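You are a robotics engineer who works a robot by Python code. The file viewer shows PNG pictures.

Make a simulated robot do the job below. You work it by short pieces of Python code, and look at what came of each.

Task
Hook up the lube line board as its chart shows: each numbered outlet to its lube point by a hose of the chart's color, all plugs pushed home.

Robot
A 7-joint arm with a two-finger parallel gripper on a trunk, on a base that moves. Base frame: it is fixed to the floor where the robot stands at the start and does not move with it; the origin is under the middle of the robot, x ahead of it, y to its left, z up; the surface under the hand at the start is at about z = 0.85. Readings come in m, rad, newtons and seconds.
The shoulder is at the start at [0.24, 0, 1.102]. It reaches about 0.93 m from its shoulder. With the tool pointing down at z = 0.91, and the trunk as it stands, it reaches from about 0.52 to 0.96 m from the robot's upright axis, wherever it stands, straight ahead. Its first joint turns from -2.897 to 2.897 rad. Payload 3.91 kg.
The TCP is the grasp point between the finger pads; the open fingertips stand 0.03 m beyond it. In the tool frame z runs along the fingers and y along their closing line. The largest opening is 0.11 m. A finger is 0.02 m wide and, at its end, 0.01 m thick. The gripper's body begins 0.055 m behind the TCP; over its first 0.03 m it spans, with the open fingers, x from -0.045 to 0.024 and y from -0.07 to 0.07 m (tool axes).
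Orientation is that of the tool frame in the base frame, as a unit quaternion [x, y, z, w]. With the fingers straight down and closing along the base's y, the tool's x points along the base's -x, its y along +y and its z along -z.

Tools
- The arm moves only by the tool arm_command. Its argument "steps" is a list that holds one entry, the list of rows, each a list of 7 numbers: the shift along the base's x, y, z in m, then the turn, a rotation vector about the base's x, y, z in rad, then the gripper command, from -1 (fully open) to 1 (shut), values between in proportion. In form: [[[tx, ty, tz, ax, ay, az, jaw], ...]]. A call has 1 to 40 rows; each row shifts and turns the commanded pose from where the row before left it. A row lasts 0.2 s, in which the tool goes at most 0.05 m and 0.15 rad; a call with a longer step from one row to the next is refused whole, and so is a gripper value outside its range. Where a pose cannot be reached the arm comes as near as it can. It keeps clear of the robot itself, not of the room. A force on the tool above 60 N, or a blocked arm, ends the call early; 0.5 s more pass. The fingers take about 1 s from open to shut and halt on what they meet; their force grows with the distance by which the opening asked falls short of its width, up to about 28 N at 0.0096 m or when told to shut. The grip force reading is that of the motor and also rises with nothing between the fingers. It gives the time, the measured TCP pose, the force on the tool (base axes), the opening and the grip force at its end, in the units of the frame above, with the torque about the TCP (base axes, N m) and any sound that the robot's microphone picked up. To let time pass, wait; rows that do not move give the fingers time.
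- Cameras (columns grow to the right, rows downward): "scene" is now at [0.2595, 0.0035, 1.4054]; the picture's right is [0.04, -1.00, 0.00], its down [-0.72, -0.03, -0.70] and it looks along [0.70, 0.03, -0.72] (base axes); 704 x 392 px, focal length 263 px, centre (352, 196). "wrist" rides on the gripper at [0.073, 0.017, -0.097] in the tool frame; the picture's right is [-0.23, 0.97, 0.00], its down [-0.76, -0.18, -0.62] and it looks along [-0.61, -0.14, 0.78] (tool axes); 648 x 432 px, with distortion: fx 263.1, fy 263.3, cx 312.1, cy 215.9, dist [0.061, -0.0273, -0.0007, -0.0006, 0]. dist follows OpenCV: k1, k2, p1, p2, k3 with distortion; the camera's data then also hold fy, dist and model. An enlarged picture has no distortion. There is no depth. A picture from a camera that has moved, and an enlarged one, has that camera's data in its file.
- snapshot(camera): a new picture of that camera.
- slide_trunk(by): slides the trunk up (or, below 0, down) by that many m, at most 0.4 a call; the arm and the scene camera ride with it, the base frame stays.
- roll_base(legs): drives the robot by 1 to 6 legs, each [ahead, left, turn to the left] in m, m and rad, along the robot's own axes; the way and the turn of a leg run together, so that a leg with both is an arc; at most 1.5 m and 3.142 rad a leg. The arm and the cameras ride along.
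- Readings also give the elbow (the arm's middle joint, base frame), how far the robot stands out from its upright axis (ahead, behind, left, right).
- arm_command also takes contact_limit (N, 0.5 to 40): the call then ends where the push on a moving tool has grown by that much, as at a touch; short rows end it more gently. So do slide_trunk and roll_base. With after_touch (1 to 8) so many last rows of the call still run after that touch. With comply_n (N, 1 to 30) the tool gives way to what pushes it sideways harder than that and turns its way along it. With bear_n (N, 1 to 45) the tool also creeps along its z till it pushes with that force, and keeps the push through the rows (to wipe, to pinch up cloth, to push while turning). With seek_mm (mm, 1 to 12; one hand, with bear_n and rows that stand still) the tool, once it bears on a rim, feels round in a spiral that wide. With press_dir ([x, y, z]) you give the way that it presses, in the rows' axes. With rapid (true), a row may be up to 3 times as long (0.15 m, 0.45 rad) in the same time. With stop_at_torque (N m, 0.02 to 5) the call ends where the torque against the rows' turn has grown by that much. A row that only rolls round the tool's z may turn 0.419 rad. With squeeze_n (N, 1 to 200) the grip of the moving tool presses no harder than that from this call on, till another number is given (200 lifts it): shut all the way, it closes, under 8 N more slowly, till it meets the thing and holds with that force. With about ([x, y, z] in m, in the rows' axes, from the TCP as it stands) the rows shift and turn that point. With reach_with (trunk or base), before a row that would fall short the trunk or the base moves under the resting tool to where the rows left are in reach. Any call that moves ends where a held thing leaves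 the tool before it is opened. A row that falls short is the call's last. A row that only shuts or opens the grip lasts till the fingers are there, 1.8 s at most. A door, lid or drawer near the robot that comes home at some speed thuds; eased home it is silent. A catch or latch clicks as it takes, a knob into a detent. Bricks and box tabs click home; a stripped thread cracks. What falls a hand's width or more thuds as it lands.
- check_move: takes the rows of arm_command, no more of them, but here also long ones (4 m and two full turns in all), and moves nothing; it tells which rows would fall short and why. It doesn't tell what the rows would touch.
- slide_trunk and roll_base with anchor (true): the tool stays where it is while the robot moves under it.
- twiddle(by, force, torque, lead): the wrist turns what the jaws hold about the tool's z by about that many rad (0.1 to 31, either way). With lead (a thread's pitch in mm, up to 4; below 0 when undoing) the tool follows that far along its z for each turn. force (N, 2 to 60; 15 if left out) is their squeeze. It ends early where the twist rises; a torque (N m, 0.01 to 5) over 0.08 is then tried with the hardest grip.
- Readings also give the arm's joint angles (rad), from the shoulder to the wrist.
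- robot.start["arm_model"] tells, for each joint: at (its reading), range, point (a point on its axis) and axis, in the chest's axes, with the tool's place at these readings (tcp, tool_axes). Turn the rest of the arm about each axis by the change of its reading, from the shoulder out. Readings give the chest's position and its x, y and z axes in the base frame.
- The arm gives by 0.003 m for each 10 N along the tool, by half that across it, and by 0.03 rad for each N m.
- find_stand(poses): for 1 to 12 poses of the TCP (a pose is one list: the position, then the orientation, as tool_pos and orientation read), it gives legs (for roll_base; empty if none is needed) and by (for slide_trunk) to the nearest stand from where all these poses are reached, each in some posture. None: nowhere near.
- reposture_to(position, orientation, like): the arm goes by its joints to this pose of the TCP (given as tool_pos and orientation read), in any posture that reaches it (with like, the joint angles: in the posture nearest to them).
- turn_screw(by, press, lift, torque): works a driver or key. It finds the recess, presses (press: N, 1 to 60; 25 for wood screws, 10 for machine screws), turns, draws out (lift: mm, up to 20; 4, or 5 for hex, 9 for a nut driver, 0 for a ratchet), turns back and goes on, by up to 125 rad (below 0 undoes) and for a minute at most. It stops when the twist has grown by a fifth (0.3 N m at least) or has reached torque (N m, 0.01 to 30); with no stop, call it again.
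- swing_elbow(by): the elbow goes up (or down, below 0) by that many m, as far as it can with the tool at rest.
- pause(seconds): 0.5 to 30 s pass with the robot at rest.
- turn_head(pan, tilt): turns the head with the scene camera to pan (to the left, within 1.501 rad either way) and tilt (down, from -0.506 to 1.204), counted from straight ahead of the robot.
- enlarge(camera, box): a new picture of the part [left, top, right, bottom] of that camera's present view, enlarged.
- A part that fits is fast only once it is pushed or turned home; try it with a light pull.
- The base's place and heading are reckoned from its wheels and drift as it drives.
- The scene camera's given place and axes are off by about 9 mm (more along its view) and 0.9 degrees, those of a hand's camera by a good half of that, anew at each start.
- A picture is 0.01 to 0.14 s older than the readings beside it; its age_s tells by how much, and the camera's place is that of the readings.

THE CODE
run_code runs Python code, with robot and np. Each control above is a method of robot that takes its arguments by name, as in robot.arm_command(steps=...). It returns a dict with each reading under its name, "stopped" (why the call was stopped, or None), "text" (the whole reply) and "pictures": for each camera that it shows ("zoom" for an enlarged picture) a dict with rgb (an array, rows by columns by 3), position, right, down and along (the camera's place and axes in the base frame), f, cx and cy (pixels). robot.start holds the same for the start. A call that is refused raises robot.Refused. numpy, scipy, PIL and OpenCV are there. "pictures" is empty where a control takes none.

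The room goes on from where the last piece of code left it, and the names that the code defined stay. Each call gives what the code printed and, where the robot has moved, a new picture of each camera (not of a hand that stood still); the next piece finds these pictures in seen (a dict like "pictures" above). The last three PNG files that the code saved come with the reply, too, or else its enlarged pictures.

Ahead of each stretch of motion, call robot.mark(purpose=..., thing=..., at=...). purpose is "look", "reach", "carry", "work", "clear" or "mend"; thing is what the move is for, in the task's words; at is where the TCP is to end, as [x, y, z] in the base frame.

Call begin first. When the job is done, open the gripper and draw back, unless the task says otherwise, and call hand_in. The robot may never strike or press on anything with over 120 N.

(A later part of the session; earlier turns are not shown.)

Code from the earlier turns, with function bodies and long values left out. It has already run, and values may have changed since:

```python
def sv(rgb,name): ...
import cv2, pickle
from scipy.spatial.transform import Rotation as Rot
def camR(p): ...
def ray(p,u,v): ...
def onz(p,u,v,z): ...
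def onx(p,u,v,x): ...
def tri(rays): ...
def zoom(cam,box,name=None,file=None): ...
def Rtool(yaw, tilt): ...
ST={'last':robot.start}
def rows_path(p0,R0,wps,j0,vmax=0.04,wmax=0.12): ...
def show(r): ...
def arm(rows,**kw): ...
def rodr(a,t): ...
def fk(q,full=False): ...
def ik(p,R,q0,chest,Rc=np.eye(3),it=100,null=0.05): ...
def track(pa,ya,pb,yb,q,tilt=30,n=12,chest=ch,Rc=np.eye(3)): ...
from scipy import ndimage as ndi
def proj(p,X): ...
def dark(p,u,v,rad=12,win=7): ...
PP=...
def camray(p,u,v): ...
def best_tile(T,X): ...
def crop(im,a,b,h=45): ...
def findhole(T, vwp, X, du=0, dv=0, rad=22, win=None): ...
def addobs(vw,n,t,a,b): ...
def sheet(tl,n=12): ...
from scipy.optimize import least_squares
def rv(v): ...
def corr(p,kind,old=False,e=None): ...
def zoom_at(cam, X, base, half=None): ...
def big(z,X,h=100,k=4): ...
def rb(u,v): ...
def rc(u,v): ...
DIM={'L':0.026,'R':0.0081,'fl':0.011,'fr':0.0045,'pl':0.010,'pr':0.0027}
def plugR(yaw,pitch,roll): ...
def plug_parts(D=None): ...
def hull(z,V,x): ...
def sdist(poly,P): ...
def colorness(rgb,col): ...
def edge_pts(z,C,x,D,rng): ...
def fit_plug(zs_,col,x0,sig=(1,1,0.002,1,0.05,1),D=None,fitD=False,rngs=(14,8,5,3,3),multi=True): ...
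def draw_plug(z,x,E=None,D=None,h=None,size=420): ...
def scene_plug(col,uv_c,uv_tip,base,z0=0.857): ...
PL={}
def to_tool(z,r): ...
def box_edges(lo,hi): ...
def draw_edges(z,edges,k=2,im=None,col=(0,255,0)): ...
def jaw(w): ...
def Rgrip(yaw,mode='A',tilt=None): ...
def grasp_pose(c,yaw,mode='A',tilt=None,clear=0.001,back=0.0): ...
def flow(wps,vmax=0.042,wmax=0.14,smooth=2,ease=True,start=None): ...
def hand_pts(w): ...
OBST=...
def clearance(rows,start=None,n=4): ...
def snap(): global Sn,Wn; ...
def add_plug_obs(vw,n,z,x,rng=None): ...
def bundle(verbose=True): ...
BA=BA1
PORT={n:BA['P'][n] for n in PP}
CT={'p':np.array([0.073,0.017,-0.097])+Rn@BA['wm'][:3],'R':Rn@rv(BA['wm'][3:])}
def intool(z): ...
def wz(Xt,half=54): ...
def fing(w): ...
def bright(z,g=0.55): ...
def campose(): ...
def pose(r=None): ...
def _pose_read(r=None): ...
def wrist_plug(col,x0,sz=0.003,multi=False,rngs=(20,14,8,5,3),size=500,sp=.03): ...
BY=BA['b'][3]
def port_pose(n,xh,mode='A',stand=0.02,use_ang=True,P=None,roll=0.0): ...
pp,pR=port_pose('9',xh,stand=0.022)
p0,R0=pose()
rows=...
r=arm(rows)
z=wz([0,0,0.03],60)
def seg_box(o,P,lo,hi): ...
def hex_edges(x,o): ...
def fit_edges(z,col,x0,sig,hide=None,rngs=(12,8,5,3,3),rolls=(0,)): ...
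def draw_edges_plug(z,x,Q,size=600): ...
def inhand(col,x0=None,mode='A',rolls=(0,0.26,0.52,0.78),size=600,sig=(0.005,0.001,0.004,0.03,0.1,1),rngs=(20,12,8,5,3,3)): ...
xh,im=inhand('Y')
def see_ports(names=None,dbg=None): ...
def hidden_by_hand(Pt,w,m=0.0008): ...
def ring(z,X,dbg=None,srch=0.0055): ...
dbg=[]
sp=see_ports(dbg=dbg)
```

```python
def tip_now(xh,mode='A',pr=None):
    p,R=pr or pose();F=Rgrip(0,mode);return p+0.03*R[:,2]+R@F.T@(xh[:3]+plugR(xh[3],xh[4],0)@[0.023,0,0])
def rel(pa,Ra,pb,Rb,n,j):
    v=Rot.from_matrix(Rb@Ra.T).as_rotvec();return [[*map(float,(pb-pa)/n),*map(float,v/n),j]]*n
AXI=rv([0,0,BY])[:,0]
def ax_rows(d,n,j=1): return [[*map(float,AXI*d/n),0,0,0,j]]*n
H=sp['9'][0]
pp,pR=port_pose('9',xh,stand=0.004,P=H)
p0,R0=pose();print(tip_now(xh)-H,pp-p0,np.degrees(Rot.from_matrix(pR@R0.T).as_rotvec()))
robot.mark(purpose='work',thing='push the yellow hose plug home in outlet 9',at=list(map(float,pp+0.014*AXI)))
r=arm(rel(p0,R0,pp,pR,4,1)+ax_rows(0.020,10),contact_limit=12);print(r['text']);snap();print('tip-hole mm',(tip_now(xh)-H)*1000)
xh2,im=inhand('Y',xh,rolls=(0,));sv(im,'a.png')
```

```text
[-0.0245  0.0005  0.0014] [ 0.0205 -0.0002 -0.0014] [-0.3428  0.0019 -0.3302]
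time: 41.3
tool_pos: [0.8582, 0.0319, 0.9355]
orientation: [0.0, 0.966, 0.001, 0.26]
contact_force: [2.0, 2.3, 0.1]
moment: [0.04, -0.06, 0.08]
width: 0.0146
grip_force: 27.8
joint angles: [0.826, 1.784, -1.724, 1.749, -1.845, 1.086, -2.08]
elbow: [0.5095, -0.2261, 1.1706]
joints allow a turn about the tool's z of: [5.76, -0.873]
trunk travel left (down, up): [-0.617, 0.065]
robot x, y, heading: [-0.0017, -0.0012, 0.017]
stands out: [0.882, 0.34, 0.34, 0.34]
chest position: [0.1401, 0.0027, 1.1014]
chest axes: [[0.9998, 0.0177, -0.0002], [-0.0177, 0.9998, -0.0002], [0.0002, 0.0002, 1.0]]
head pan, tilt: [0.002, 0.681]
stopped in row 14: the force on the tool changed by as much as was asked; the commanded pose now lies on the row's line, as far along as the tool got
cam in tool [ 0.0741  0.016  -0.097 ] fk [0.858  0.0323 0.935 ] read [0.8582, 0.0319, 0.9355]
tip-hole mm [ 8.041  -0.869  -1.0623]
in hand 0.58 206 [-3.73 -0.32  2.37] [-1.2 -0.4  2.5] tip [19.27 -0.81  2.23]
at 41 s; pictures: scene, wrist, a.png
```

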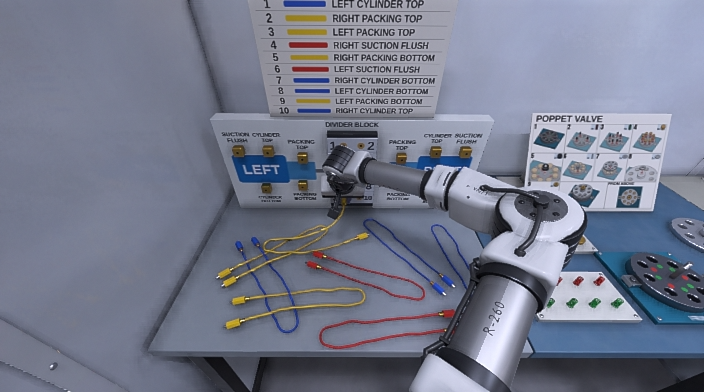

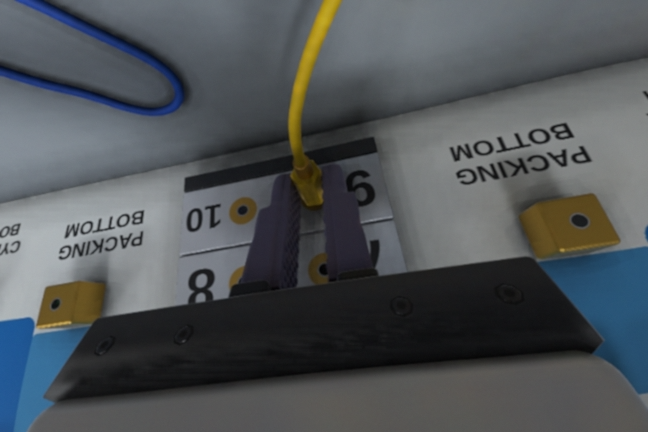

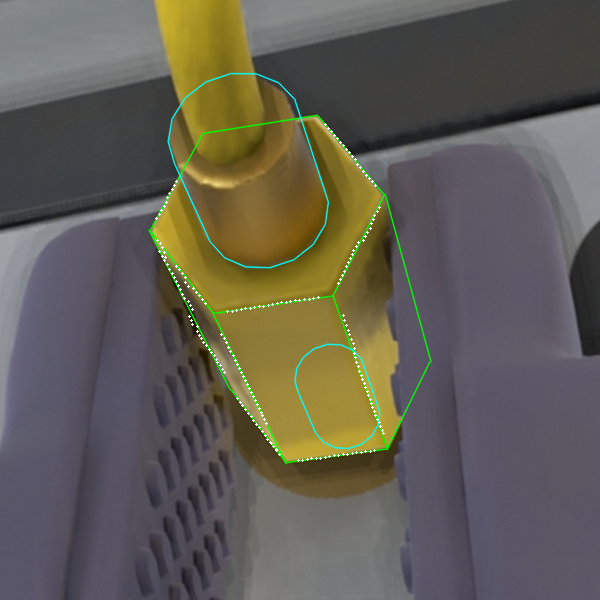

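```python
def localize(sp,verbose=True):
    """rigid correction (t, rotvec about the camera) that carries this view's frame onto the port map"""
    o=corr(Wn,'W')['position'];D={n:(h-o)/np.linalg.norm(h-o) for n,(h,_) in sp.items()}
    def res(y):
        R=rv(y[3:]);return np.concatenate([np.cross(PORT[n]-o-y[:3],R@d)/0.00015 for n,d in D.items()]+[y[:3]/0.0012,y[3:]/0.003])
    s=least_squares(res,np.zeros(6),x_scale=1e-3,loss='soft_l1');y=s.x
    if verbose: print('view shift mm',(y[:3]*1000).round(2),'deg',np.degrees(y[3:]).round(2),'cost',round(s.cost,1))
    R=rv(y[3:]);return (lambda X: R@(X-o)+o+y[:3]),(lambda X: R.T@(X-o-y[:3])+o),R
def seat_gap(n,xh,mode='A',sp=None):
    sp=sp or see_ports();fw,bw,Rl=localize(sp);tip=fw(tip_now(xh,mode));o=fw(corr(Wn,'W')['position'])
    p,R=pose();ax=Rl@R@Rgrip(0,mode).T@plugR(xh[3],xh[4],0)[:,0];face=tip-0.010*ax;d=(face-o)/np.linalg.norm(face-o)
    X,e=tri([(o,d),(PORT[n],AXI)]);g=(PORT[n]-X)@AXI
    print('face-port mm (by size)',((face-PORT[n])*1000).round(2),'gap on axis mm',round(g*1000,2),'miss',round(e[0]*2000,2));return g
seat_gap('9',xh2);seat_gap('9',xh)
sv(bright(wz([0,0,0.03],54),0.7)['rgb'],'a.png')
```

```text
10 seen-known mm [ 0.   -0.89  0.15] r 3.2
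LPB seen-known mm [ 0.   -0.14  0.29] r 3.24
RPB seen-known mm [ 0.   -1.27  0.41] r 3.15
view shift mm [ 0.58  0.6  -0.45] deg [ 0.02 -0.   -0.01] cost 0.4
face-port mm (by size) [-2.66 -0.06  0.06] gap on axis mm 2.57 miss 0.06
10 seen-known mm [ 0.   -0.89  0.15] r 3.2
LPB seen-known mm [ 0.   -0.14  0.29] r 3.24
RPB seen-known mm [ 0.   -1.27  0.41] r 3.14
view shift mm [ 0.57  0.59 -0.45] deg [ 0.02 -0.   -0.01] cost 0.4
face-port mm (by size) [-1.38  0.23 -0.54] gap on axis mm 2.29 miss 0.36
at 41 s; pictures: a.png
```

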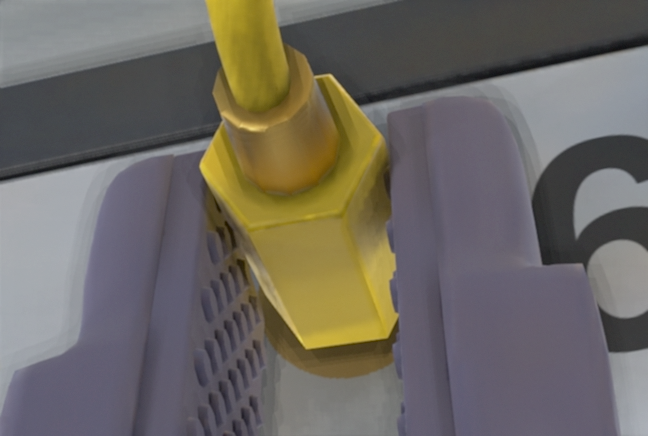

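```python
r=arm(ax_rows(0.010,10),contact_limit=25);print(r['text']);snap()
xh3,im=inhand('Y',xh2,rolls=(0,));sv(im,'a.png');seat_gap('9',xh3)
```

```text
time: 43.5
tool_pos: [0.8614, 0.032, 0.9368]
orientation: [-0.002, 0.968, -0.002, 0.252]
contact_force: [-19.6, 0.1, -0.3]
moment: [0.0, 0.44, 0.01]
width: 0.0146
grip_force: 28.1
joint angles: [0.808, 1.784, -1.726, 1.719, -1.822, 1.1, -2.107]
elbow: [0.5158, -0.2248, 1.1741]
joints allow a turn about the tool's z of: [5.76, -0.873]
trunk travel left (down, up): [-0.617, 0.065]
robot x, y, heading: [-0.002, -0.0013, 0.017]
stands out: [0.885, 0.34, 0.34, 0.34]
chest position: [0.1397, 0.0019, 1.102]
chest axes: [[0.9998, 0.0175, 0.0013], [-0.0175, 0.9998, 0.0], [-0.0013, 0.0, 1.0]]
head pan, tilt: [0.002, 0.681]
heard: snap
cam in tool [ 0.0732  0.0165 -0.0959] fk [0.862  0.0318 0.9362] read [0.8614, 0.032, 0.9368]
in hand 0.6 203 [-3.22 -0.37  2.11] [-0.9 -0.3  2.8] tip [19.77 -0.72  1.99]
10 seen-known mm [0.   0.19 1.15] r 3.17
LPB seen-known mm [ 0.   -0.88  0.91] r 3.21
RPB seen-known mm [0.   1.17 0.97] r 3.12
view shift mm [-0.89  0.3  -0.65] deg [ 0.    0.02 -0.03] cost 0.5
face-port mm (by size) [ 0.42 -0.15 -0.09] gap on axis mm -0.18 miss 0.12
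at 44 s; pictures: scene, wrist, a.png
```

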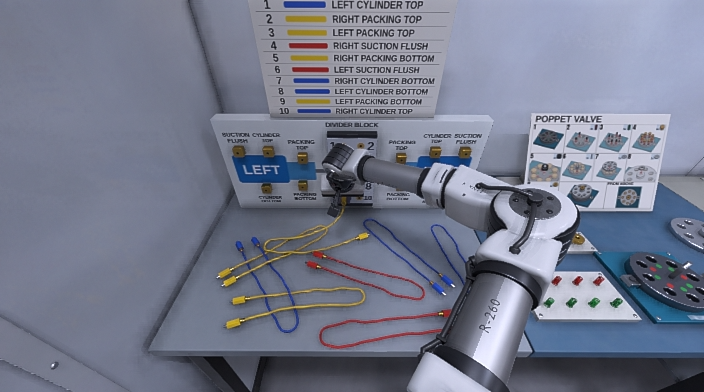

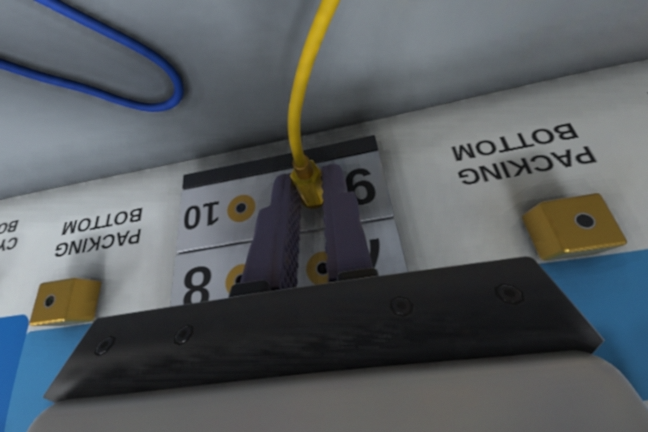

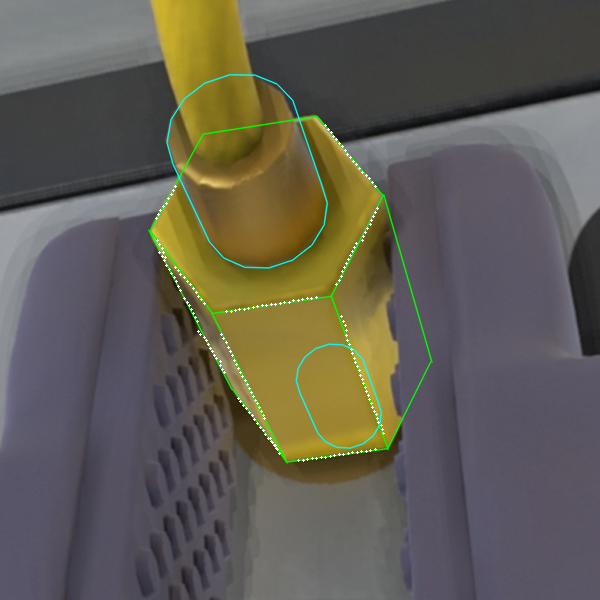

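```python
r=arm(ax_rows(-0.0084,3)+ax_rows(0,2));print(r['contact_force'],r.get('mean force'),r.get('heard'),r['stopped']);snap()
xh3,im=inhand('Y',xh3,rolls=(0,));seat_gap('9',xh3)
sv(zoom('scene',[215,200,415,310])['rgb'],'a.png')
```

```text
[3.3, 3.6, -0.7] [2.64, 2.92, -0.75] None None
cam in tool [ 0.0734  0.0155 -0.0958] fk [0.8605 0.031  0.9354] read [0.8609, 0.0322, 0.9357]
in hand 0.6 203 [-3.12 -0.36  2.06] [-0.8 -0.2  2.8] tip [19.87 -0.68  1.96]
10 seen-known mm [0.   0.01 0.77] r 3.17
LPB seen-known mm [ 0.   -1.15  0.73] r 3.21
RPB seen-known mm [0.   1.03 0.37] r 3.11
view shift mm [-0.97  0.59 -0.36] deg [-0.07  0.01 -0.04] cost 0.6
face-port mm (by size) [ 0.54 -0.19 -0.22] gap on axis mm -0.03 miss 0.14
at 45 s; pictures: scene, wrist, a.png
```

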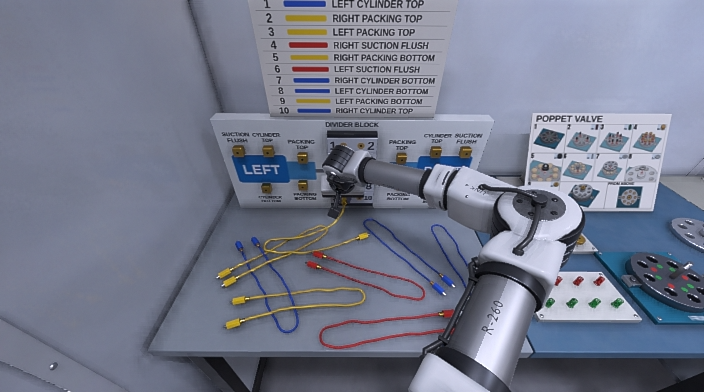

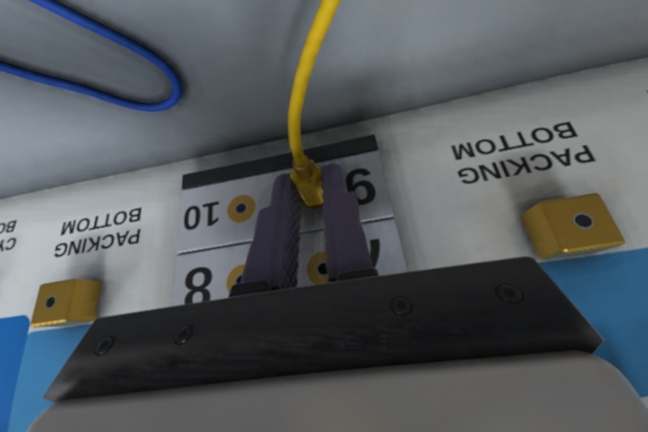

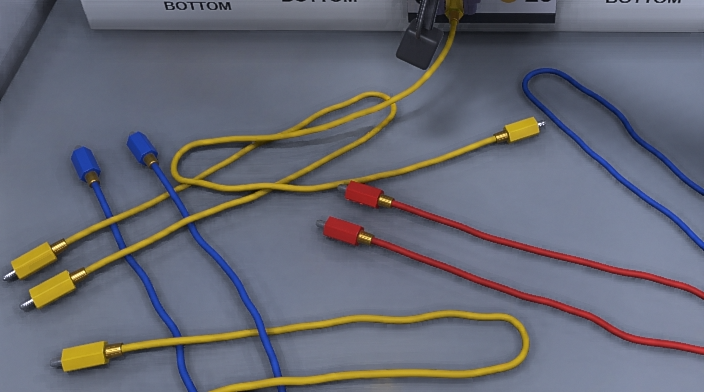

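```python
DONE={'9':'Y'}
def add_plug_obst(n): OBST['plug'+n]=(PORT[n]-[0.045,0.009,0.009],PORT[n]+[0,0.009,0.009])
def scene_plug(col,uv_c,uv_tip,z0=0.857,size=300):
    b=corr(Sn,'S');c=onz(b,*uv_c,z0);t=onz(b,*uv_tip,z0);yaw=np.arctan2(t[1]-c[1],t[0]-c[0])
    z=zoom_at('scene',c,Sn)
    cc,x,D,E,ne=fit_plug([z],col,[*c,yaw,0,0],sig=(1,1,1e-4,1,.02,.02),multi=False,rngs=(24,16,10,5,3))
    print('scene plug',round(cc,2),ne,x[:3],np.degrees(x[3:]).round(1));return x,draw_plug(z,x,E[0],size=size)
x,im=scene_plug('Y',(358.5,237),(366,235.5));PL['Y1b']=x
def release(w=0.028):
    return arm([[0,0,0,0,0,0,jaw(w)]])
TZ=0.850
def hover_for(x,mode='A',h=0.035,tilt=None):
    gp,gR=grasp_pose(x[:3],x[3],mode,tilt);return gp+[0,0,h],gR,gp
hp,hR,gp=hover_for(x);p0,R0=pose()
rows=flow([(p0-0.045*R0[:,2],R0,jaw(0.028),0.7),(hp+[0,0,0.035],hR,jaw(0.03)),(hp,hR,jaw(0.03),0.6)])
print(len(rows),clearance(rows),robot.check_move(steps=[rows])['text'])
robot.mark(purpose='clear',thing='yellow hose plug in outlet 9',at=list(map(float,p0)))
r=release();print(r['width'],r['contact_force'],r.get('heard'))
robot.mark(purpose='reach',thing='second plug of the yellow hose of outlet 9',at=list(map(float,gp)))
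r=arm(rows);show(r);snap();add_plug_obst('9')
x,im2=wrist_plug('Y',x,sz=0.01,size=300);sv(np.hstack([im,im2]),'a.png')
```

```text
scene plug 0.57 23 [ 0.7759 -0.0153  0.857 ] [-67.    0.    0.1]
14 [('block', (0.0034, 0)), ('board', (0.0249, 0)), ('table', (0.036, 13)), ('fitLPT', (0.0614, 0))] every row is in reach
0.0286 [0.4, 0.1, 0.4] None
{'stopped': None, 'time': 49.3, 'tool_pos': [0.7694, -0.0009, 0.9171], 'orientation': [0.536, 0.804, -0.144, 0.215], 'contact_force': [0.3, -0.1, 0.4], 'moment': [0.0, 0.01, 0.0], 'width': 0.0301, 'grip_force': 0.0, 'joint angles': [0.71, 1.843, -1.817, 1.82, -1.761, 1.614, -0.85], 'elbow': [0.533, -0.192, 1.1921]}
{"joints allow a turn about the tool's z of": [4.014, -2.094]}
cam in tool [ 0.0733  0.0153 -0.0964] fk [ 0.7692 -0.0012  0.9175] read [0.7694, -0.0009, 0.9171]
plug 0.107 157 [ 0.7806 -0.0321  0.8554] [-67.5   0.5   0.2]
at 49 s; pictures: scene, wrist, a.png
```

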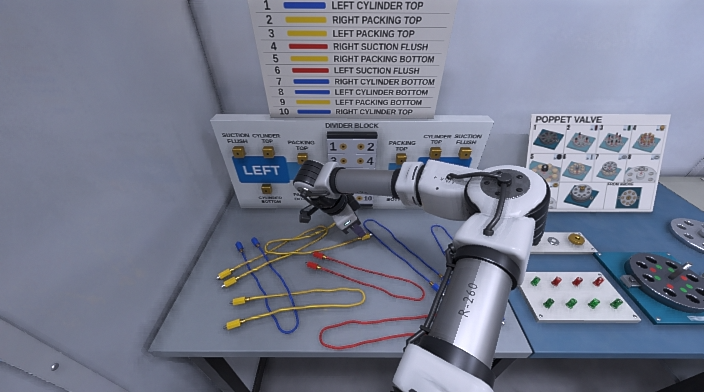

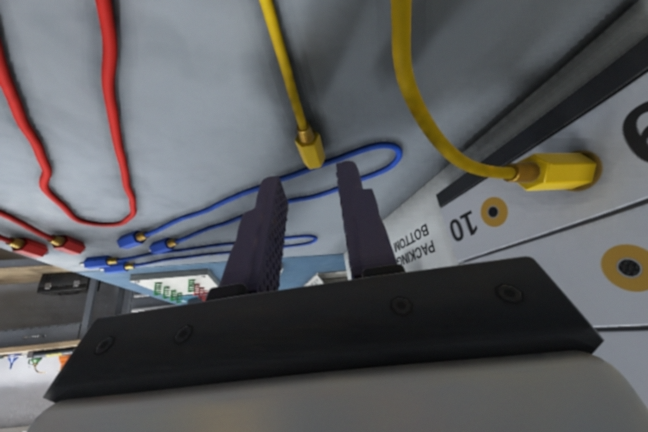

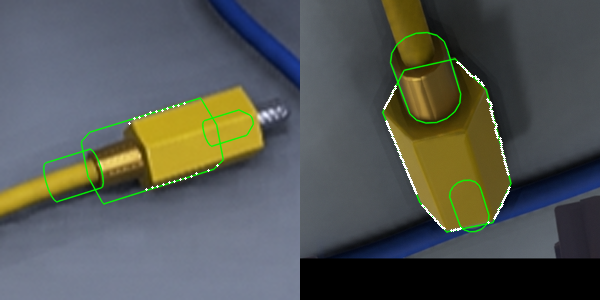

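```python
def blend_z(x,k=0.5,z0=0.8568):
    o=corr(Wn,'W')['position'];zt=k*x[2]+(1-k)*z0;y=x.copy();y[:3]=o+(x[:3]-o)*(zt-o[2])/(x[2]-o[2]);return y
def grasp(x,mode='A',w=None,clear=0.0013,back=0.001,tilt=None,yaw=None):
    global TZ
    TZ=x[2]-0.007;gp,gR=grasp_pose(x[:3],x[3] if yaw is None else yaw,mode,tilt,clear=clear,back=back);TZ=0.85;p0,R0=pose();j=ST['jaw'] if w is None else jaw(w)
    h=p0[2]-gp[2];rows=flow([(gp+[0,0,min(0.018,h*0.6)],gR,j),(gp,gR,j,0.6)],vmax=0.018,smooth=1)
    cl=clearance(rows);print(len(rows),cl)
    r=arm(rows,contact_limit=5)
    if r['stopped']: print('STOPPED',r['stopped'],r['contact_force']);snap();return False
    r=arm([[0,0,0,0,0,0,1]]);print('width',r['width'],'grip',r['grip_force'],'force',r['contact_force']);snap();return 0.0115<r['width']<0.0165
x=blend_z(x);ok=grasp(x)
xh,im=inhand('Y');sv(im,'a.png')
```

```text
5 [('table', (0.0004, 4)), ('plug9', (0.0241, 4)), ('block', (0.0602, 2)), ('board', (0.0817, 2))]
width 0.0146 grip 28.1 force [-0.3, -0.5, -0.3]
cam in tool [ 0.0736  0.0159 -0.0963] fk [ 0.7753 -0.0159  0.8813] read [0.776, -0.0169, 0.8812]
in hand 0.56 192 [-1.24 -0.35  1.99] [-0.2 -0.8 -1.4] tip [21.76 -0.42  1.67]
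at 52 s; pictures: scene, wrist, a.png
```

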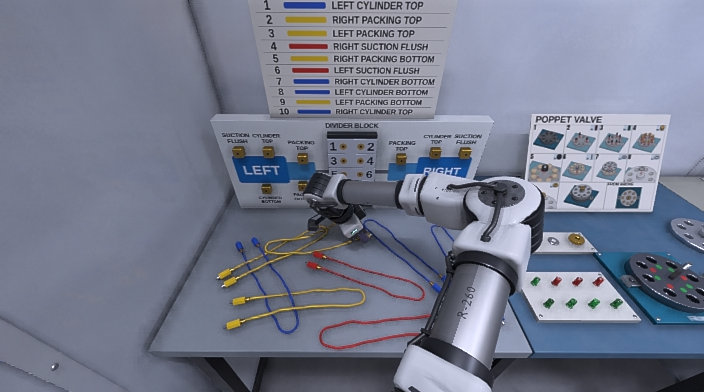

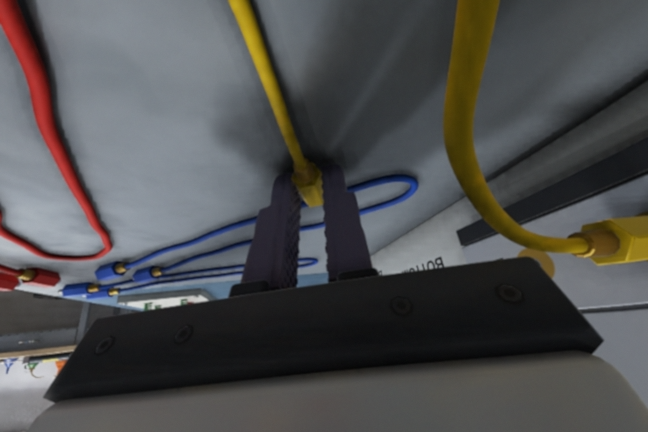

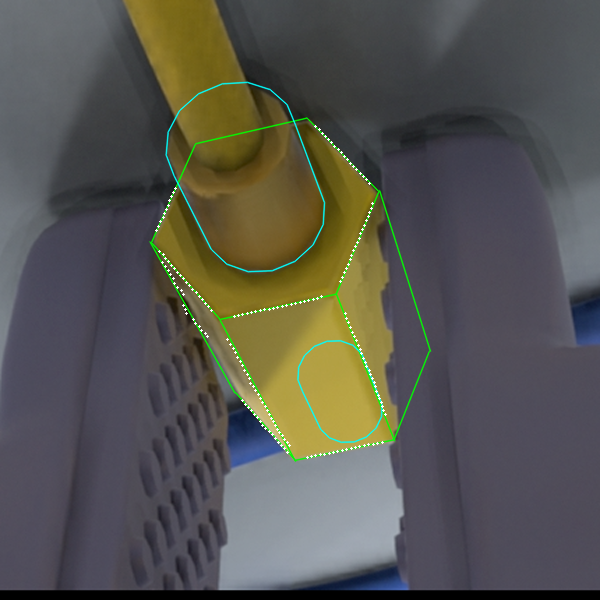

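```python
def blend_z(x,k=0.5,z0=0.8568,bias=0.0013):
    o=corr(Wn,'W')['position'];zt=k*(x[2]+bias)+(1-k)*z0;y=x.copy();y[:3]=o+(x[:3]-o)*(zt-o[2])/(x[2]-o[2]);return y
def xclean(xh):
    y=np.array(xh,float);y[3]=0.3*y[3];return y
def carry(n,xh,via,mode='A',what='',stand=0.024,go=True,roll=0.0,**kw):
    pp,pR=port_pose(n,xclean(xh),mode,stand=stand,roll=roll)
    rows=flow([(p,R,1) for p,R in via]+[(pp+[-0.02,0,0.004],pR,1),(pp,pR,1,0.6)],**kw)
    t=robot.check_move(steps=[rows])['text'];print(len(rows),clearance(rows[1:],(pose()[0]+rows[0][:3],rv(rows[0][3:6])@pose()[1])),t)
    if not go or not t.startswith('every row'): return rows
    robot.mark(purpose='carry',thing=what,at=list(map(float,pp+(stand+0.01)*AXI)))
    r=arm(rows);show(r);snap();return rows
def aim(n,col,xh,mode='A',rolls=(0,)):
    xh,im=inhand(col,xh,mode,rolls=rolls,size=440);dbg=[];sp=see_ports(dbg=dbg)
    if n not in sp: sp.update(see_ports([n],dbg=dbg))
    fw,bw,Rl=localize(sp) if sp else (lambda X:X,lambda X:X,np.eye(3));H=bw(PORT[n])
    if n in sp: print('direct - mapped',((sp[n][0]-H)*1000).round(2))
    print('tip - hole mm',((tip_now(xclean(xh),mode)-H)*1000).round(2))
    dbg=dbg[-4:];pad=np.zeros((440,440,3),np.uint8)
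    if dbg: s=sheet(dbg,2);pad[:s.shape[0],:s.shape[1]]=s
    sv(np.hstack([im,pad]),'a.png');return xh,H
p0,R0=pose()
rows=carry('LPB',xh,[(p0+[-0.005,0.005,0.06],Rgrip(np.radians(-60))),(np.array([0.78,0.09,0.99]),Rgrip(np.radians(-15)))],what='yellow hose plug to LEFT PACKING BOTTOM')
xh,H=aim('LPB','Y',xh)
```

```text
12 [('table', (0.0377, 0)), ('fitLPB', (0.0384, 10)), ('plug9', (0.0412, 3)), ('fitLPT', (0.0519, 10))] every row is in reach
{'stopped': None, 'time': 55.0, 'tool_pos': [0.8251, 0.1542, 0.975], 'orientation': [0.001, 0.964, 0.003, 0.268], 'contact_force': [-0.4, 0.4, 0.7], 'moment': [-0.03, -0.02, -0.01], 'width': 0.0146, 'grip_force': 28.4, 'joint angles': [0.618, 1.815, -1.646, 1.801, -1.871, 1.257, -1.845], 'elbow': [0.5486, -0.165, 1.1886]}
{"joints allow a turn about the tool's z of": [5.411, -1.222]}
cam in tool [ 0.0747  0.0162 -0.0966] fk [0.8256 0.1545 0.975 ] read [0.8251, 0.1542, 0.975]
in hand 0.53 185 [-0.17 -0.28  1.45] [ 1.  -0.2  1.3] tip [22.83  0.13  1.38]
7 seen-known mm [0.   0.6  1.35] r 3.13
8 seen-known mm [0.   0.91 1.39] r 3.13
10 seen-known mm [0.   0.78 1.68] r 3.11
LCB seen-known mm [ 0.   -0.73  1.27] r 3.17
LPB seen-known mm [ 0.   -0.34  1.3 ] r 3.17
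view shift mm [-0.89  0.56 -0.87] deg [ 0.02  0.02 -0.07] cost 1.1
direct - mapped [-0.93  0.01  0.36]
tip - hole mm [-23.27   0.1   -0.71]
at 55 s; pictures: scene, wrist, a.png
```

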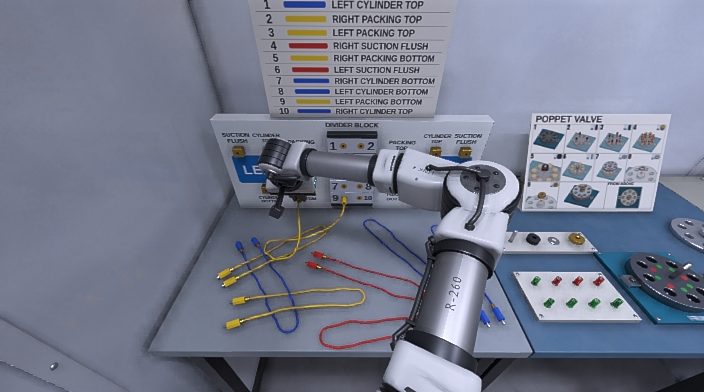

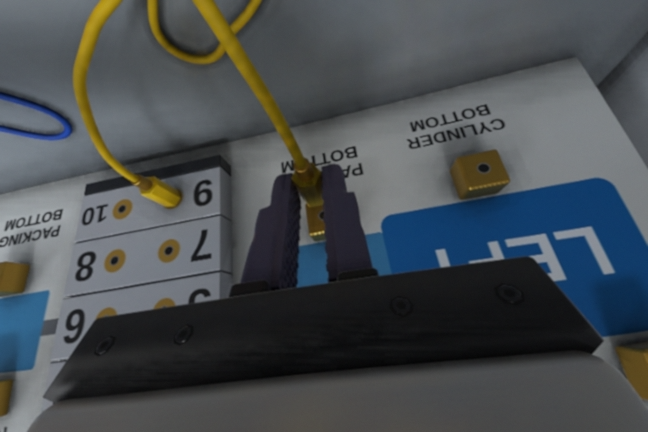

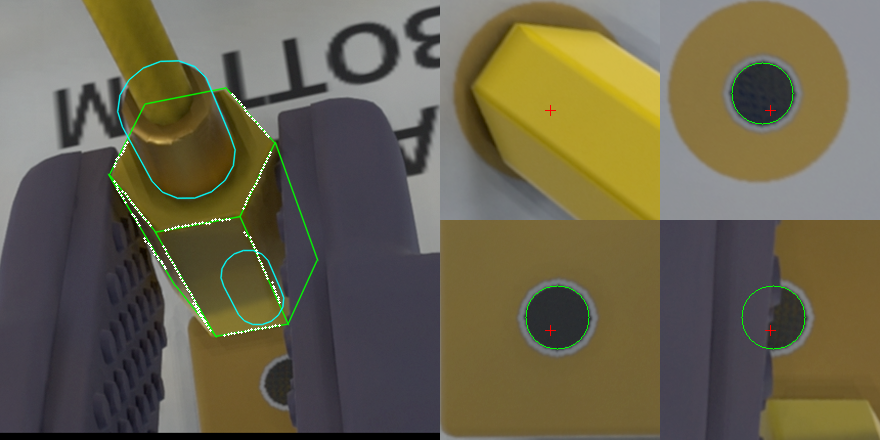

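```python
def push(n,col,xh,H,mode='A',what='',over=0.0068,roll=0.0,limit=25):
    pp,pR=port_pose(n,xclean(xh),mode,stand=0.003,P=H,roll=roll);p0,R0=pose()
    robot.mark(purpose='work',thing=what,at=list(map(float,pp+0.013*AXI)))
    r=arm(rel(p0,R0,pp,pR,4,1)+ax_rows(0.009,3)+ax_rows(0.004+over,5)+ax_rows(0,2),contact_limit=limit)
    print('push:',r['stopped'],r['contact_force'],r.get('mean force'),'heard',r.get('heard'));snap()
    x2,im=inhand(col,xh,mode,rolls=(0,),size=440);sv(im,'a.png');g=seat_gap(n,x2,mode)
    return r,x2,g
def tug(n,col,xh,mode='A'):
    r=ST['last'];f=np.array(r.get('mean force') or r['contact_force'])@AXI
    d=(f-4.0)*0.00036
    r=arm(ax_rows(d,3)+ax_rows(0,2));print('tug',round(d*1000,1),r.get('mean force'),r.get('heard'),r['stopped']);snap()
    x2,im=inhand(col,xh,mode,rolls=(0,),size=440);g=seat_gap(n,x2,mode);return (np.array(r['mean force'])@AXI),g
_sp=see_ports
def see_ports(names=None,dbg=None):
    p,R=pose();out={};w=ST['last']['width'];Wc=corr(Wn,'W')
    for n in names or [k for k in PP if k not in DONE]:
        X=PORT[n];Xc=(X-Wc['position'])@camR(Wc)
        if Xc[2]<0.05 or np.abs(Xc[:2]).max()/Xc[2]>1.25: continue
        u,v=proj(Wc,X)
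        if not(8<u<640 and 8<v<424): continue
        Pt=(X+np.array([[0,a,b] for a in(-.003,.003) for b in(-.003,.003)])-p)@R
        if names is None and hidden_by_hand(Pt,w).any(): continue
        z=zoom_at('wrist',X,Wn);h,rad=ring(z,X,dbg=dbg)
        if h is not None and 0.0029<rad<0.0035: out[n]=(h,rad)
    print('seen',{n:tuple(((h-PORT[n])[1:]*1000).round(1).tolist()) for n,(h,_) in out.items()})
    return out
r,x2,g=push('LPB','Y',xh,H,what='push the yellow hose plug home in LEFT PACKING BOTTOM')
if r.get('heard') and 'snap' in str(r['heard']): print(tug('LPB','Y',x2))
```

```text
push: None [-16.4, -4.1, 0.2] [-15.97, -3.01, -0.75] heard snap
cam in tool [ 0.0741  0.017  -0.0956] fk [0.8578 0.1541 0.9757] read [0.8582, 0.1538, 0.9761]
in hand 0.54 184 [ 0.7  -0.72  0.99] [-0.   0.2 -0.4] tip [23.7  -0.73  1.06]
seen {'4': (0.8, -0.2), '5': (0.6, -0.0), '6': (0.9, -0.1), '7': (0.7, 0.1), '8': (1.0, 0.1), '10': (1.1, 0.4), 'LCB': (0.1, 0.4)}
view shift mm [-0.35  0.03 -0.03] deg [-0.08  0.02 -0.06] cost 0.3
face-port mm (by size) [ 1.53 -0.49 -0.53] gap on axis mm -0.31 miss 0.34
tug -7.2 [2.6, -0.19, -0.41] None None
cam in tool [ 0.0746  0.0164 -0.0972] fk [0.8577 0.155  0.9766] read [0.858, 0.1549, 0.9752]
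in hand 0.55 184 [ 1.12 -0.75  0.79] [-0.2  0.2 -0.1] tip [24.12 -0.81  0.88]
seen {'4': (-0.4, 0.6), '5': (-0.3, 0.5), '6': (-0.5, 0.4), '7': (-0.4, 0.2), '8': (-0.6, 0.2), '10': (-0.6, -0.0), 'LCB': (0.9, 0.4)}
view shift mm [ 0.62 -0.35 -0.88] deg [-0.05 -0.08  0.01] cost 0.7
face-port mm (by size) [ 1.95 -0.58 -0.75] gap on axis mm -0.21 miss 0.37
(np.float64(2.5990002323101953), np.float64(-0.00020884106413791314))
at 59 s; pictures: scene, wrist, a.png
```

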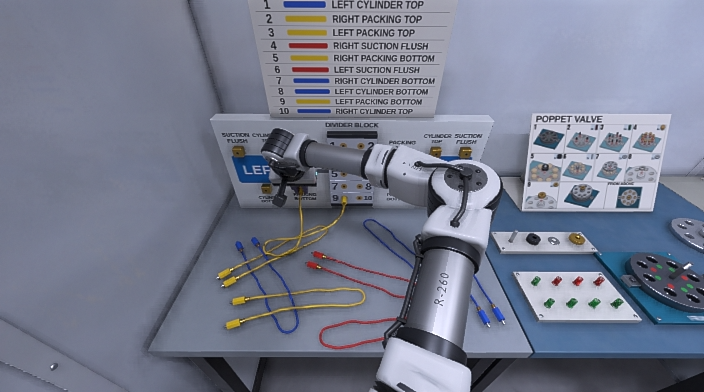

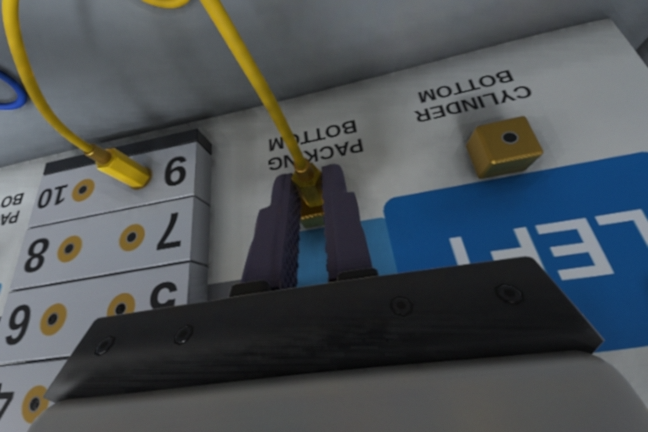

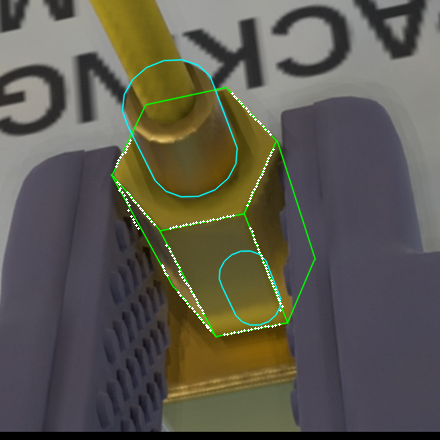

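```python
DONE['LPB']='Y'
def scene_plug(col,c,yaw,z0=0.857,size=300):
    """c: rough place; finds the thick coloured blob near it, then fits"""
    c=np.r_[c[:2],z0];z=zoom_at('scene',c,Sn);s=z['f']/((c-z['position'])@z['along'])
    m=colorness(z['rgb'],col)>0.45;dt=ndi.distance_transform_edt(m);core=dt>0.0047*s
    lab,n=ndi.label(core);u,v=proj(z,c)
    if n:
        cs=[np.array(ndi.center_of_mass(lab==k))[::-1] for k in range(1,n+1)];b=min(cs,key=lambda a:np.linalg.norm(a-[u,v]));c=onz(z,b[0]+.5,b[1]+.5,z0)
    best=min((fit_plug([z],col,[*c,yaw+d,0,0],sig=(1,1,1e-4,1,.02,.02),multi=False,rngs=(16,10,5,3)) for d in(-0.3,0,0.3)),key=lambda b:b[0])
    cc,x,D,E,ne=best;print('scene plug',round(cc,2),ne,x[:3],np.degrees(x[3:]).round(1));return x,draw_plug(z,x,E[0],size=size)
def go_hover(x,via,mode='A',w=0.026,prev=None,what='',h=0.035,go=True,tilt=None,yaw=None,wrel=0.028,**kw):
    xx=np.array(x,float)
    if yaw is not None: xx[3]=yaw
    hp,hR,gp=hover_for(xx,mode,h,tilt);p0,R0=pose();j0=ST['jaw']
    if prev: ST['jaw']=jaw(wrel)
    wps=([(p0-0.05*R0[:,2],R0,jaw(wrel),0.7)] if prev else [])+[(np.array(p),R,jaw(w)) for p,R in via]+[(hp+[0,0,0.035],hR,jaw(w)),(hp,hR,jaw(w),0.6)]
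    rows=flow(wps,**kw);ST['jaw']=j0
    t=robot.check_move(steps=[rows[:40]])['text'];k=2 if prev else 0;ps,Rs=p0.copy(),R0
    for r_ in rows[:k]: ps=ps+r_[:3];Rs=rv(r_[3:6])@Rs
    print(len(rows),clearance(rows[k:],(ps,Rs)),t)
    if not go or not t.startswith('every row'): return rows
    if prev:
        robot.mark(purpose='clear',thing='hose plug seated in '+NAME[prev],at=list(map(float,p0-0.05*R0[:,2])))
        r=release(wrel);print('released',r['width'],r['contact_force'],r.get('heard'));add_plug_obst(prev)
    robot.mark(purpose='reach',thing=what,at=list(map(float,gp)))
    for i in range(0,len(rows),40):
        r=arm(rows[i:i+40])
        if r['stopped']: break
    show(r);snap();return rows
NAME={str(i):'outlet %d'%i for i in range(1,11)}
NAME.update({s+k:S_+' '+v for s,S_ in(('L','LEFT'),('R','RIGHT')) for k,v in {'SF':'SUCTION FLUSH','CT':'CYLINDER TOP','CB':'CYLINDER BOTTOM','PT':'PACKING TOP','PB':'PACKING BOTTOM'}.items()})
x=PL['B2b']
rows=go_hover(x,[([0.73,0.02,1.05],Rgrip(np.radians(-65)))],w=0.025,prev='LPB',what='first plug of the blue hose for outlet 10')
x,im=wrist_plug('B',x,sz=0.01,size=400);sv(im,'a.png');print(blend_z(x)[:3],PL['B2b'][:3])
```

```text
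23 [('table', (0.036, 20)), ('fitLPB', (0.0439, 0)), ('fitLPT', (0.0459, 0)), ('board', (0.0527, 0))] every row is in reach
released 0.0277 [0.1, 0.3, -0.7] None
{'stopped': None, 'time': 64.9, 'tool_pos': [0.6281, -0.1883, 0.9169], 'orientation': [0.911, 0.321, -0.245, 0.085], 'contact_force': [0.3, -0.1, 0.2], 'moment': [0.0, 0.0, -0.03], 'width': 0.0258, 'grip_force': 0.0, 'joint angles': [1.185, 1.843, -1.799, 1.864, -1.388, 1.805, -0.04], 'elbow': [0.4073, -0.3032, 1.1861]}
{"joints allow a turn about the tool's z of": [3.142, -2.967]}
cam in tool [ 0.0732  0.0174 -0.0946] fk [ 0.6283 -0.1896  0.9176] read [0.6281, -0.1883, 0.9169]
plug 0.084 145 [ 0.6136 -0.1993  0.8541] [-142.     0.3    0.6]
[ 0.6157 -0.198   0.8561] [ 0.616  -0.1985  0.8568]
at 65 s; pictures: scene, wrist, a.png
```

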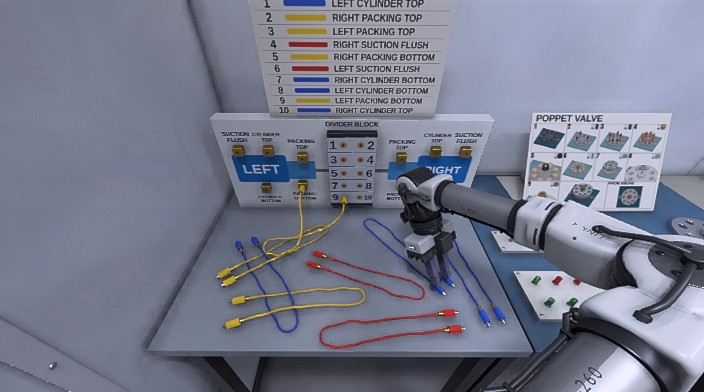

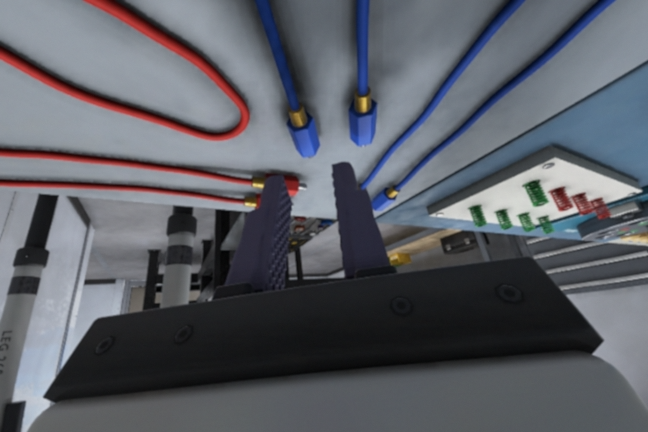

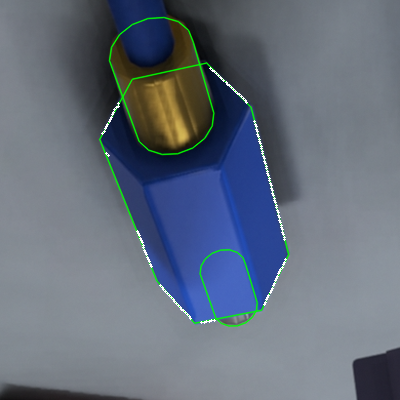

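```python
sv(zoom('wrist',[100,170,460,330])['rgb'][::-1,::-1],'b.png')
x=blend_z(x);ok=grasp(x)
xh,im=inhand('B',size=440);sv(im,'a.png')
```

```text
4 [('table', (0.0004, 3)), ('fitRPT', (0.0882, 3)), ('board', (0.1042, 1)), ('block', (0.11, 1))]
width 0.0148 grip 27.9 force [0.2, 0.2, -0.3]
cam in tool [ 0.0716  0.0178 -0.0973] fk [ 0.6293 -0.1874  0.8832] read [0.6296, -0.1877, 0.8807]
in hand 0.61 197 [ 3.18 -0.8  -0.12] [-0.7 -0.3  1.9] tip [26.18 -1.08 -0.25]
at 67 s; pictures: scene, wrist, b.png, a.png
```

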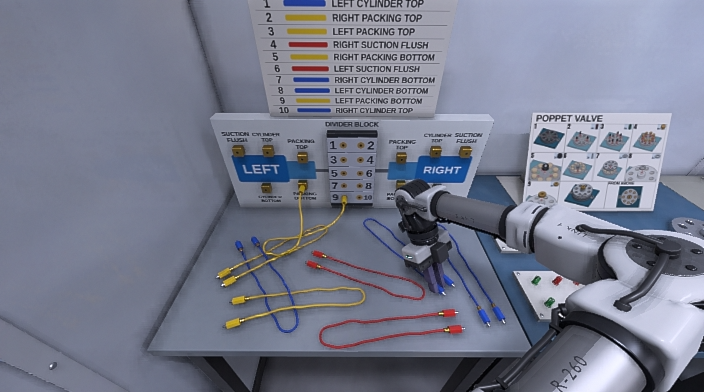

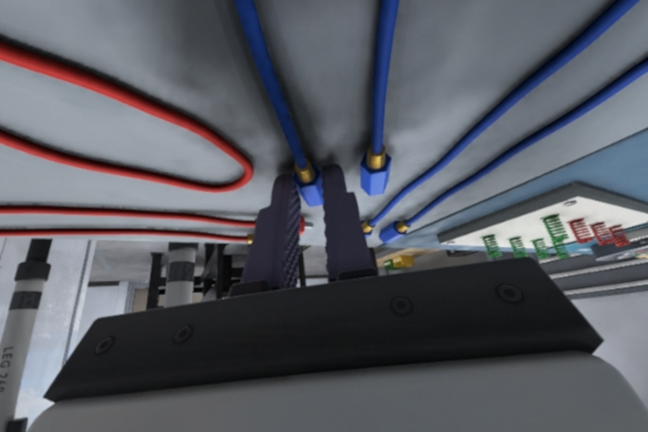

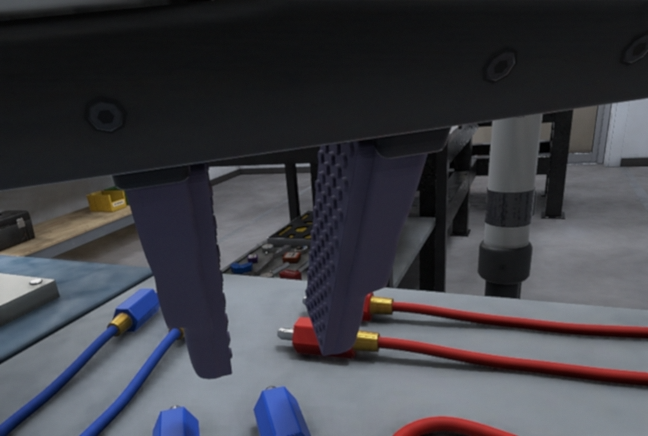

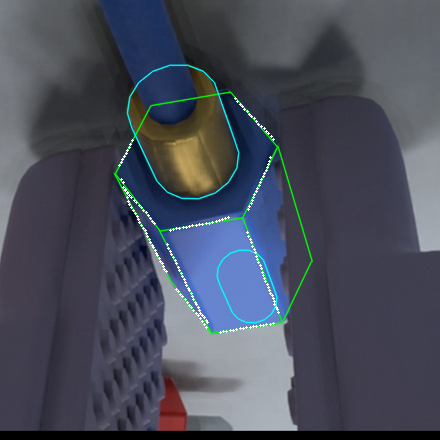

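```python
def reg(xh,mode='A',prior=(0.0005,-0.0003,0.0011),k=0.4):
    o=Rgrip(0,mode)@(CT['p']-[0,0,0.03]);d=(xh[:3]-o)/np.linalg.norm(xh[:3]-o);y=np.array(xh,float);y[:3]+=(1-k)*d*((np.array(prior)-xh[:3])@d);return y
def aim(n,col,xh,mode='A',rolls=(0,),prior=(0.0005,-0.0003,0.0011),k=0.4):
    xh,im=inhand(col,xh,mode,rolls=rolls,size=440);xh=reg(xh,mode,prior,k);print('used',(xh[:3]*1000).round(2));dbg=[];sp=see_ports(dbg=dbg)
    if n not in sp: sp.update(see_ports([n],dbg=dbg))
    fw,bw,Rl=localize(sp) if sp else (lambda X:X,lambda X:X,np.eye(3));H=bw(PORT[n])
    print('tip - hole mm',((tip_now(xclean(xh),mode)-H)*1000).round(2))
    dbg=dbg[-4:];pad=np.zeros((440,440,3),np.uint8)
    if dbg: s=sheet(dbg,2);pad[:s.shape[0],:s.shape[1]]=s
    sv(np.hstack([im,pad]),'a.png');return xh,H
xh=reg(xh);p0,R0=pose()
rows=carry('10',xh,[(p0+[0.005,0.005,0.07],Rgrip(np.radians(-130))),(np.array([0.69,-0.13,1.04]),Rgrip(np.radians(-65))),(np.array([0.77,-0.04,0.99]),Rgrip(np.radians(-10)))],what='blue hose plug to outlet 10')
xh,H=aim('10','B',xh)
```

```text
21 [('plug9', (0.0186, 19)), ('block', (0.0396, 19)), ('table', (0.042, 0)), ('board', (0.0611, 19))] every row is in reach
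{'stopped': None, 'time': 72.1, 'tool_pos': [0.8181, -0.0119, 0.9372], 'orientation': [-0.002, 0.966, 0.004, 0.26], 'contact_force': [0.3, -0.3, -0.7], 'moment': [0.02, -0.01, 0.01], 'width': 0.0148, 'grip_force': 27.6, 'joint angles': [1.004, 1.689, -1.618, 1.901, -1.913, 1.175, -2.131], 'elbow': [0.4655, -0.274, 1.143]}
{"joints allow a turn about the tool's z of": [5.934, -0.873]}
cam in tool [ 0.0734  0.0163 -0.0963] fk [ 0.819  -0.0119  0.9365] read [0.8181, -0.0119, 0.9372]
in hand 0.47 176 [ 2.03 -0.84  0.22] [-0.9 -0.1 -1.8] tip [25.02 -1.19  0.19]
used [ 1.08 -0.71  0.74]
seen {'7': (0.2, 1.0), 'RPB': (0.1, 1.2), 'RCB': (0.2, 1.1)}
seen {'10': (0.1, 1.0)}
view shift mm [ 0.26 -0.   -0.96] deg [ 0.01  0.04 -0.05] cost 0.6
tip - hole mm [-27.57   1.16  -0.49]
at 72 s; pictures: scene, wrist, a.png
```

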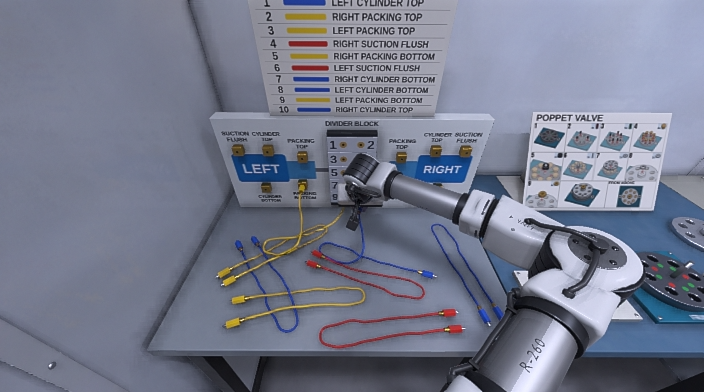

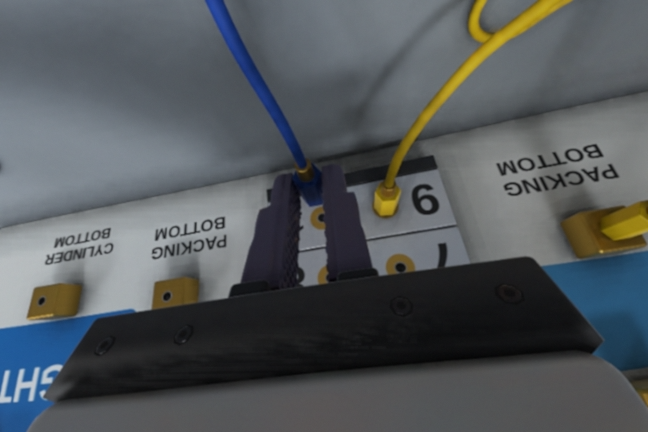

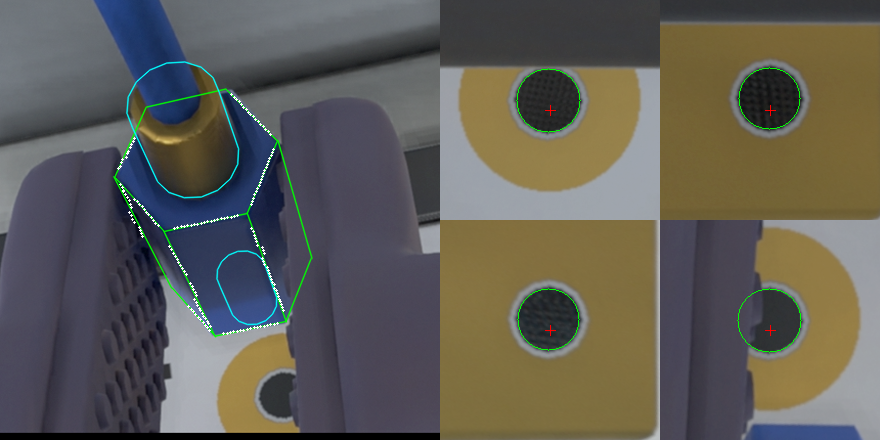

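```python
def seat(n,col,xh,H,mode='A',roll=0.0):
    C={'Y':'yellow','B':'blue','R':'red'}[col]
    r,x2,g=push(n,col,xh,H,mode,what='push the %s hose plug home in %s'%(C,NAME[n]),roll=roll)
    if r.get('heard') and 'snap' in str(r['heard']):
        f,g=tug(n,col,xh,mode)
        if f>1.0 and g<0.0009: DONE[n]=col;print('SEATED',n)
    sv(zoom('scene',[200,170,520,350])['rgb'],'b.png')
seat('10','B',xh,H)
```

```text
push: None [-19.3, -1.0, 2.0] [-17.87, -1.5, 2.1] heard snap
cam in tool [ 0.0749  0.0165 -0.0965] fk [ 0.858  -0.014   0.9377] read [0.8582, -0.0138, 0.9377]
in hand 0.53 184 [ 1.03 -0.74  0.91] [-0.8 -0.3 -2.6] tip [24.03 -1.08  0.79]
seen {'7': (0.1, 0.5), 'RPB': (-0.4, 0.8)}
view shift mm [ 0.39 -0.04 -0.56] deg [ 0.1   0.02 -0.  ] cost 0.4
face-port mm (by size) [ 0.98 -0.3  -0.23] gap on axis mm -0.41 miss 0.24
tug -7.9 [2.47, 0.06, -0.08] None None
cam in tool [ 0.0741  0.016  -0.0955] fk [ 0.8575 -0.0134  0.9368] read [0.8571, -0.0136, 0.9373]
in hand 0.52 182 [ 0.99 -0.71  0.91] [-0.7 -0.2 -2.5] tip [23.99 -1.    0.83]
seen {'7': (-0.2, 0.1), 'RPB': (0.0, 0.2)}
view shift mm [-0.16  0.13 -0.11] deg [ 0.02  0.01 -0.  ] cost 0.0
face-port mm (by size) [ 0.91 -0.28 -0.26] gap on axis mm -0.28 miss 0.21
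SEATED 10
at 77 s; pictures: scene, wrist, a.png, b.png
```

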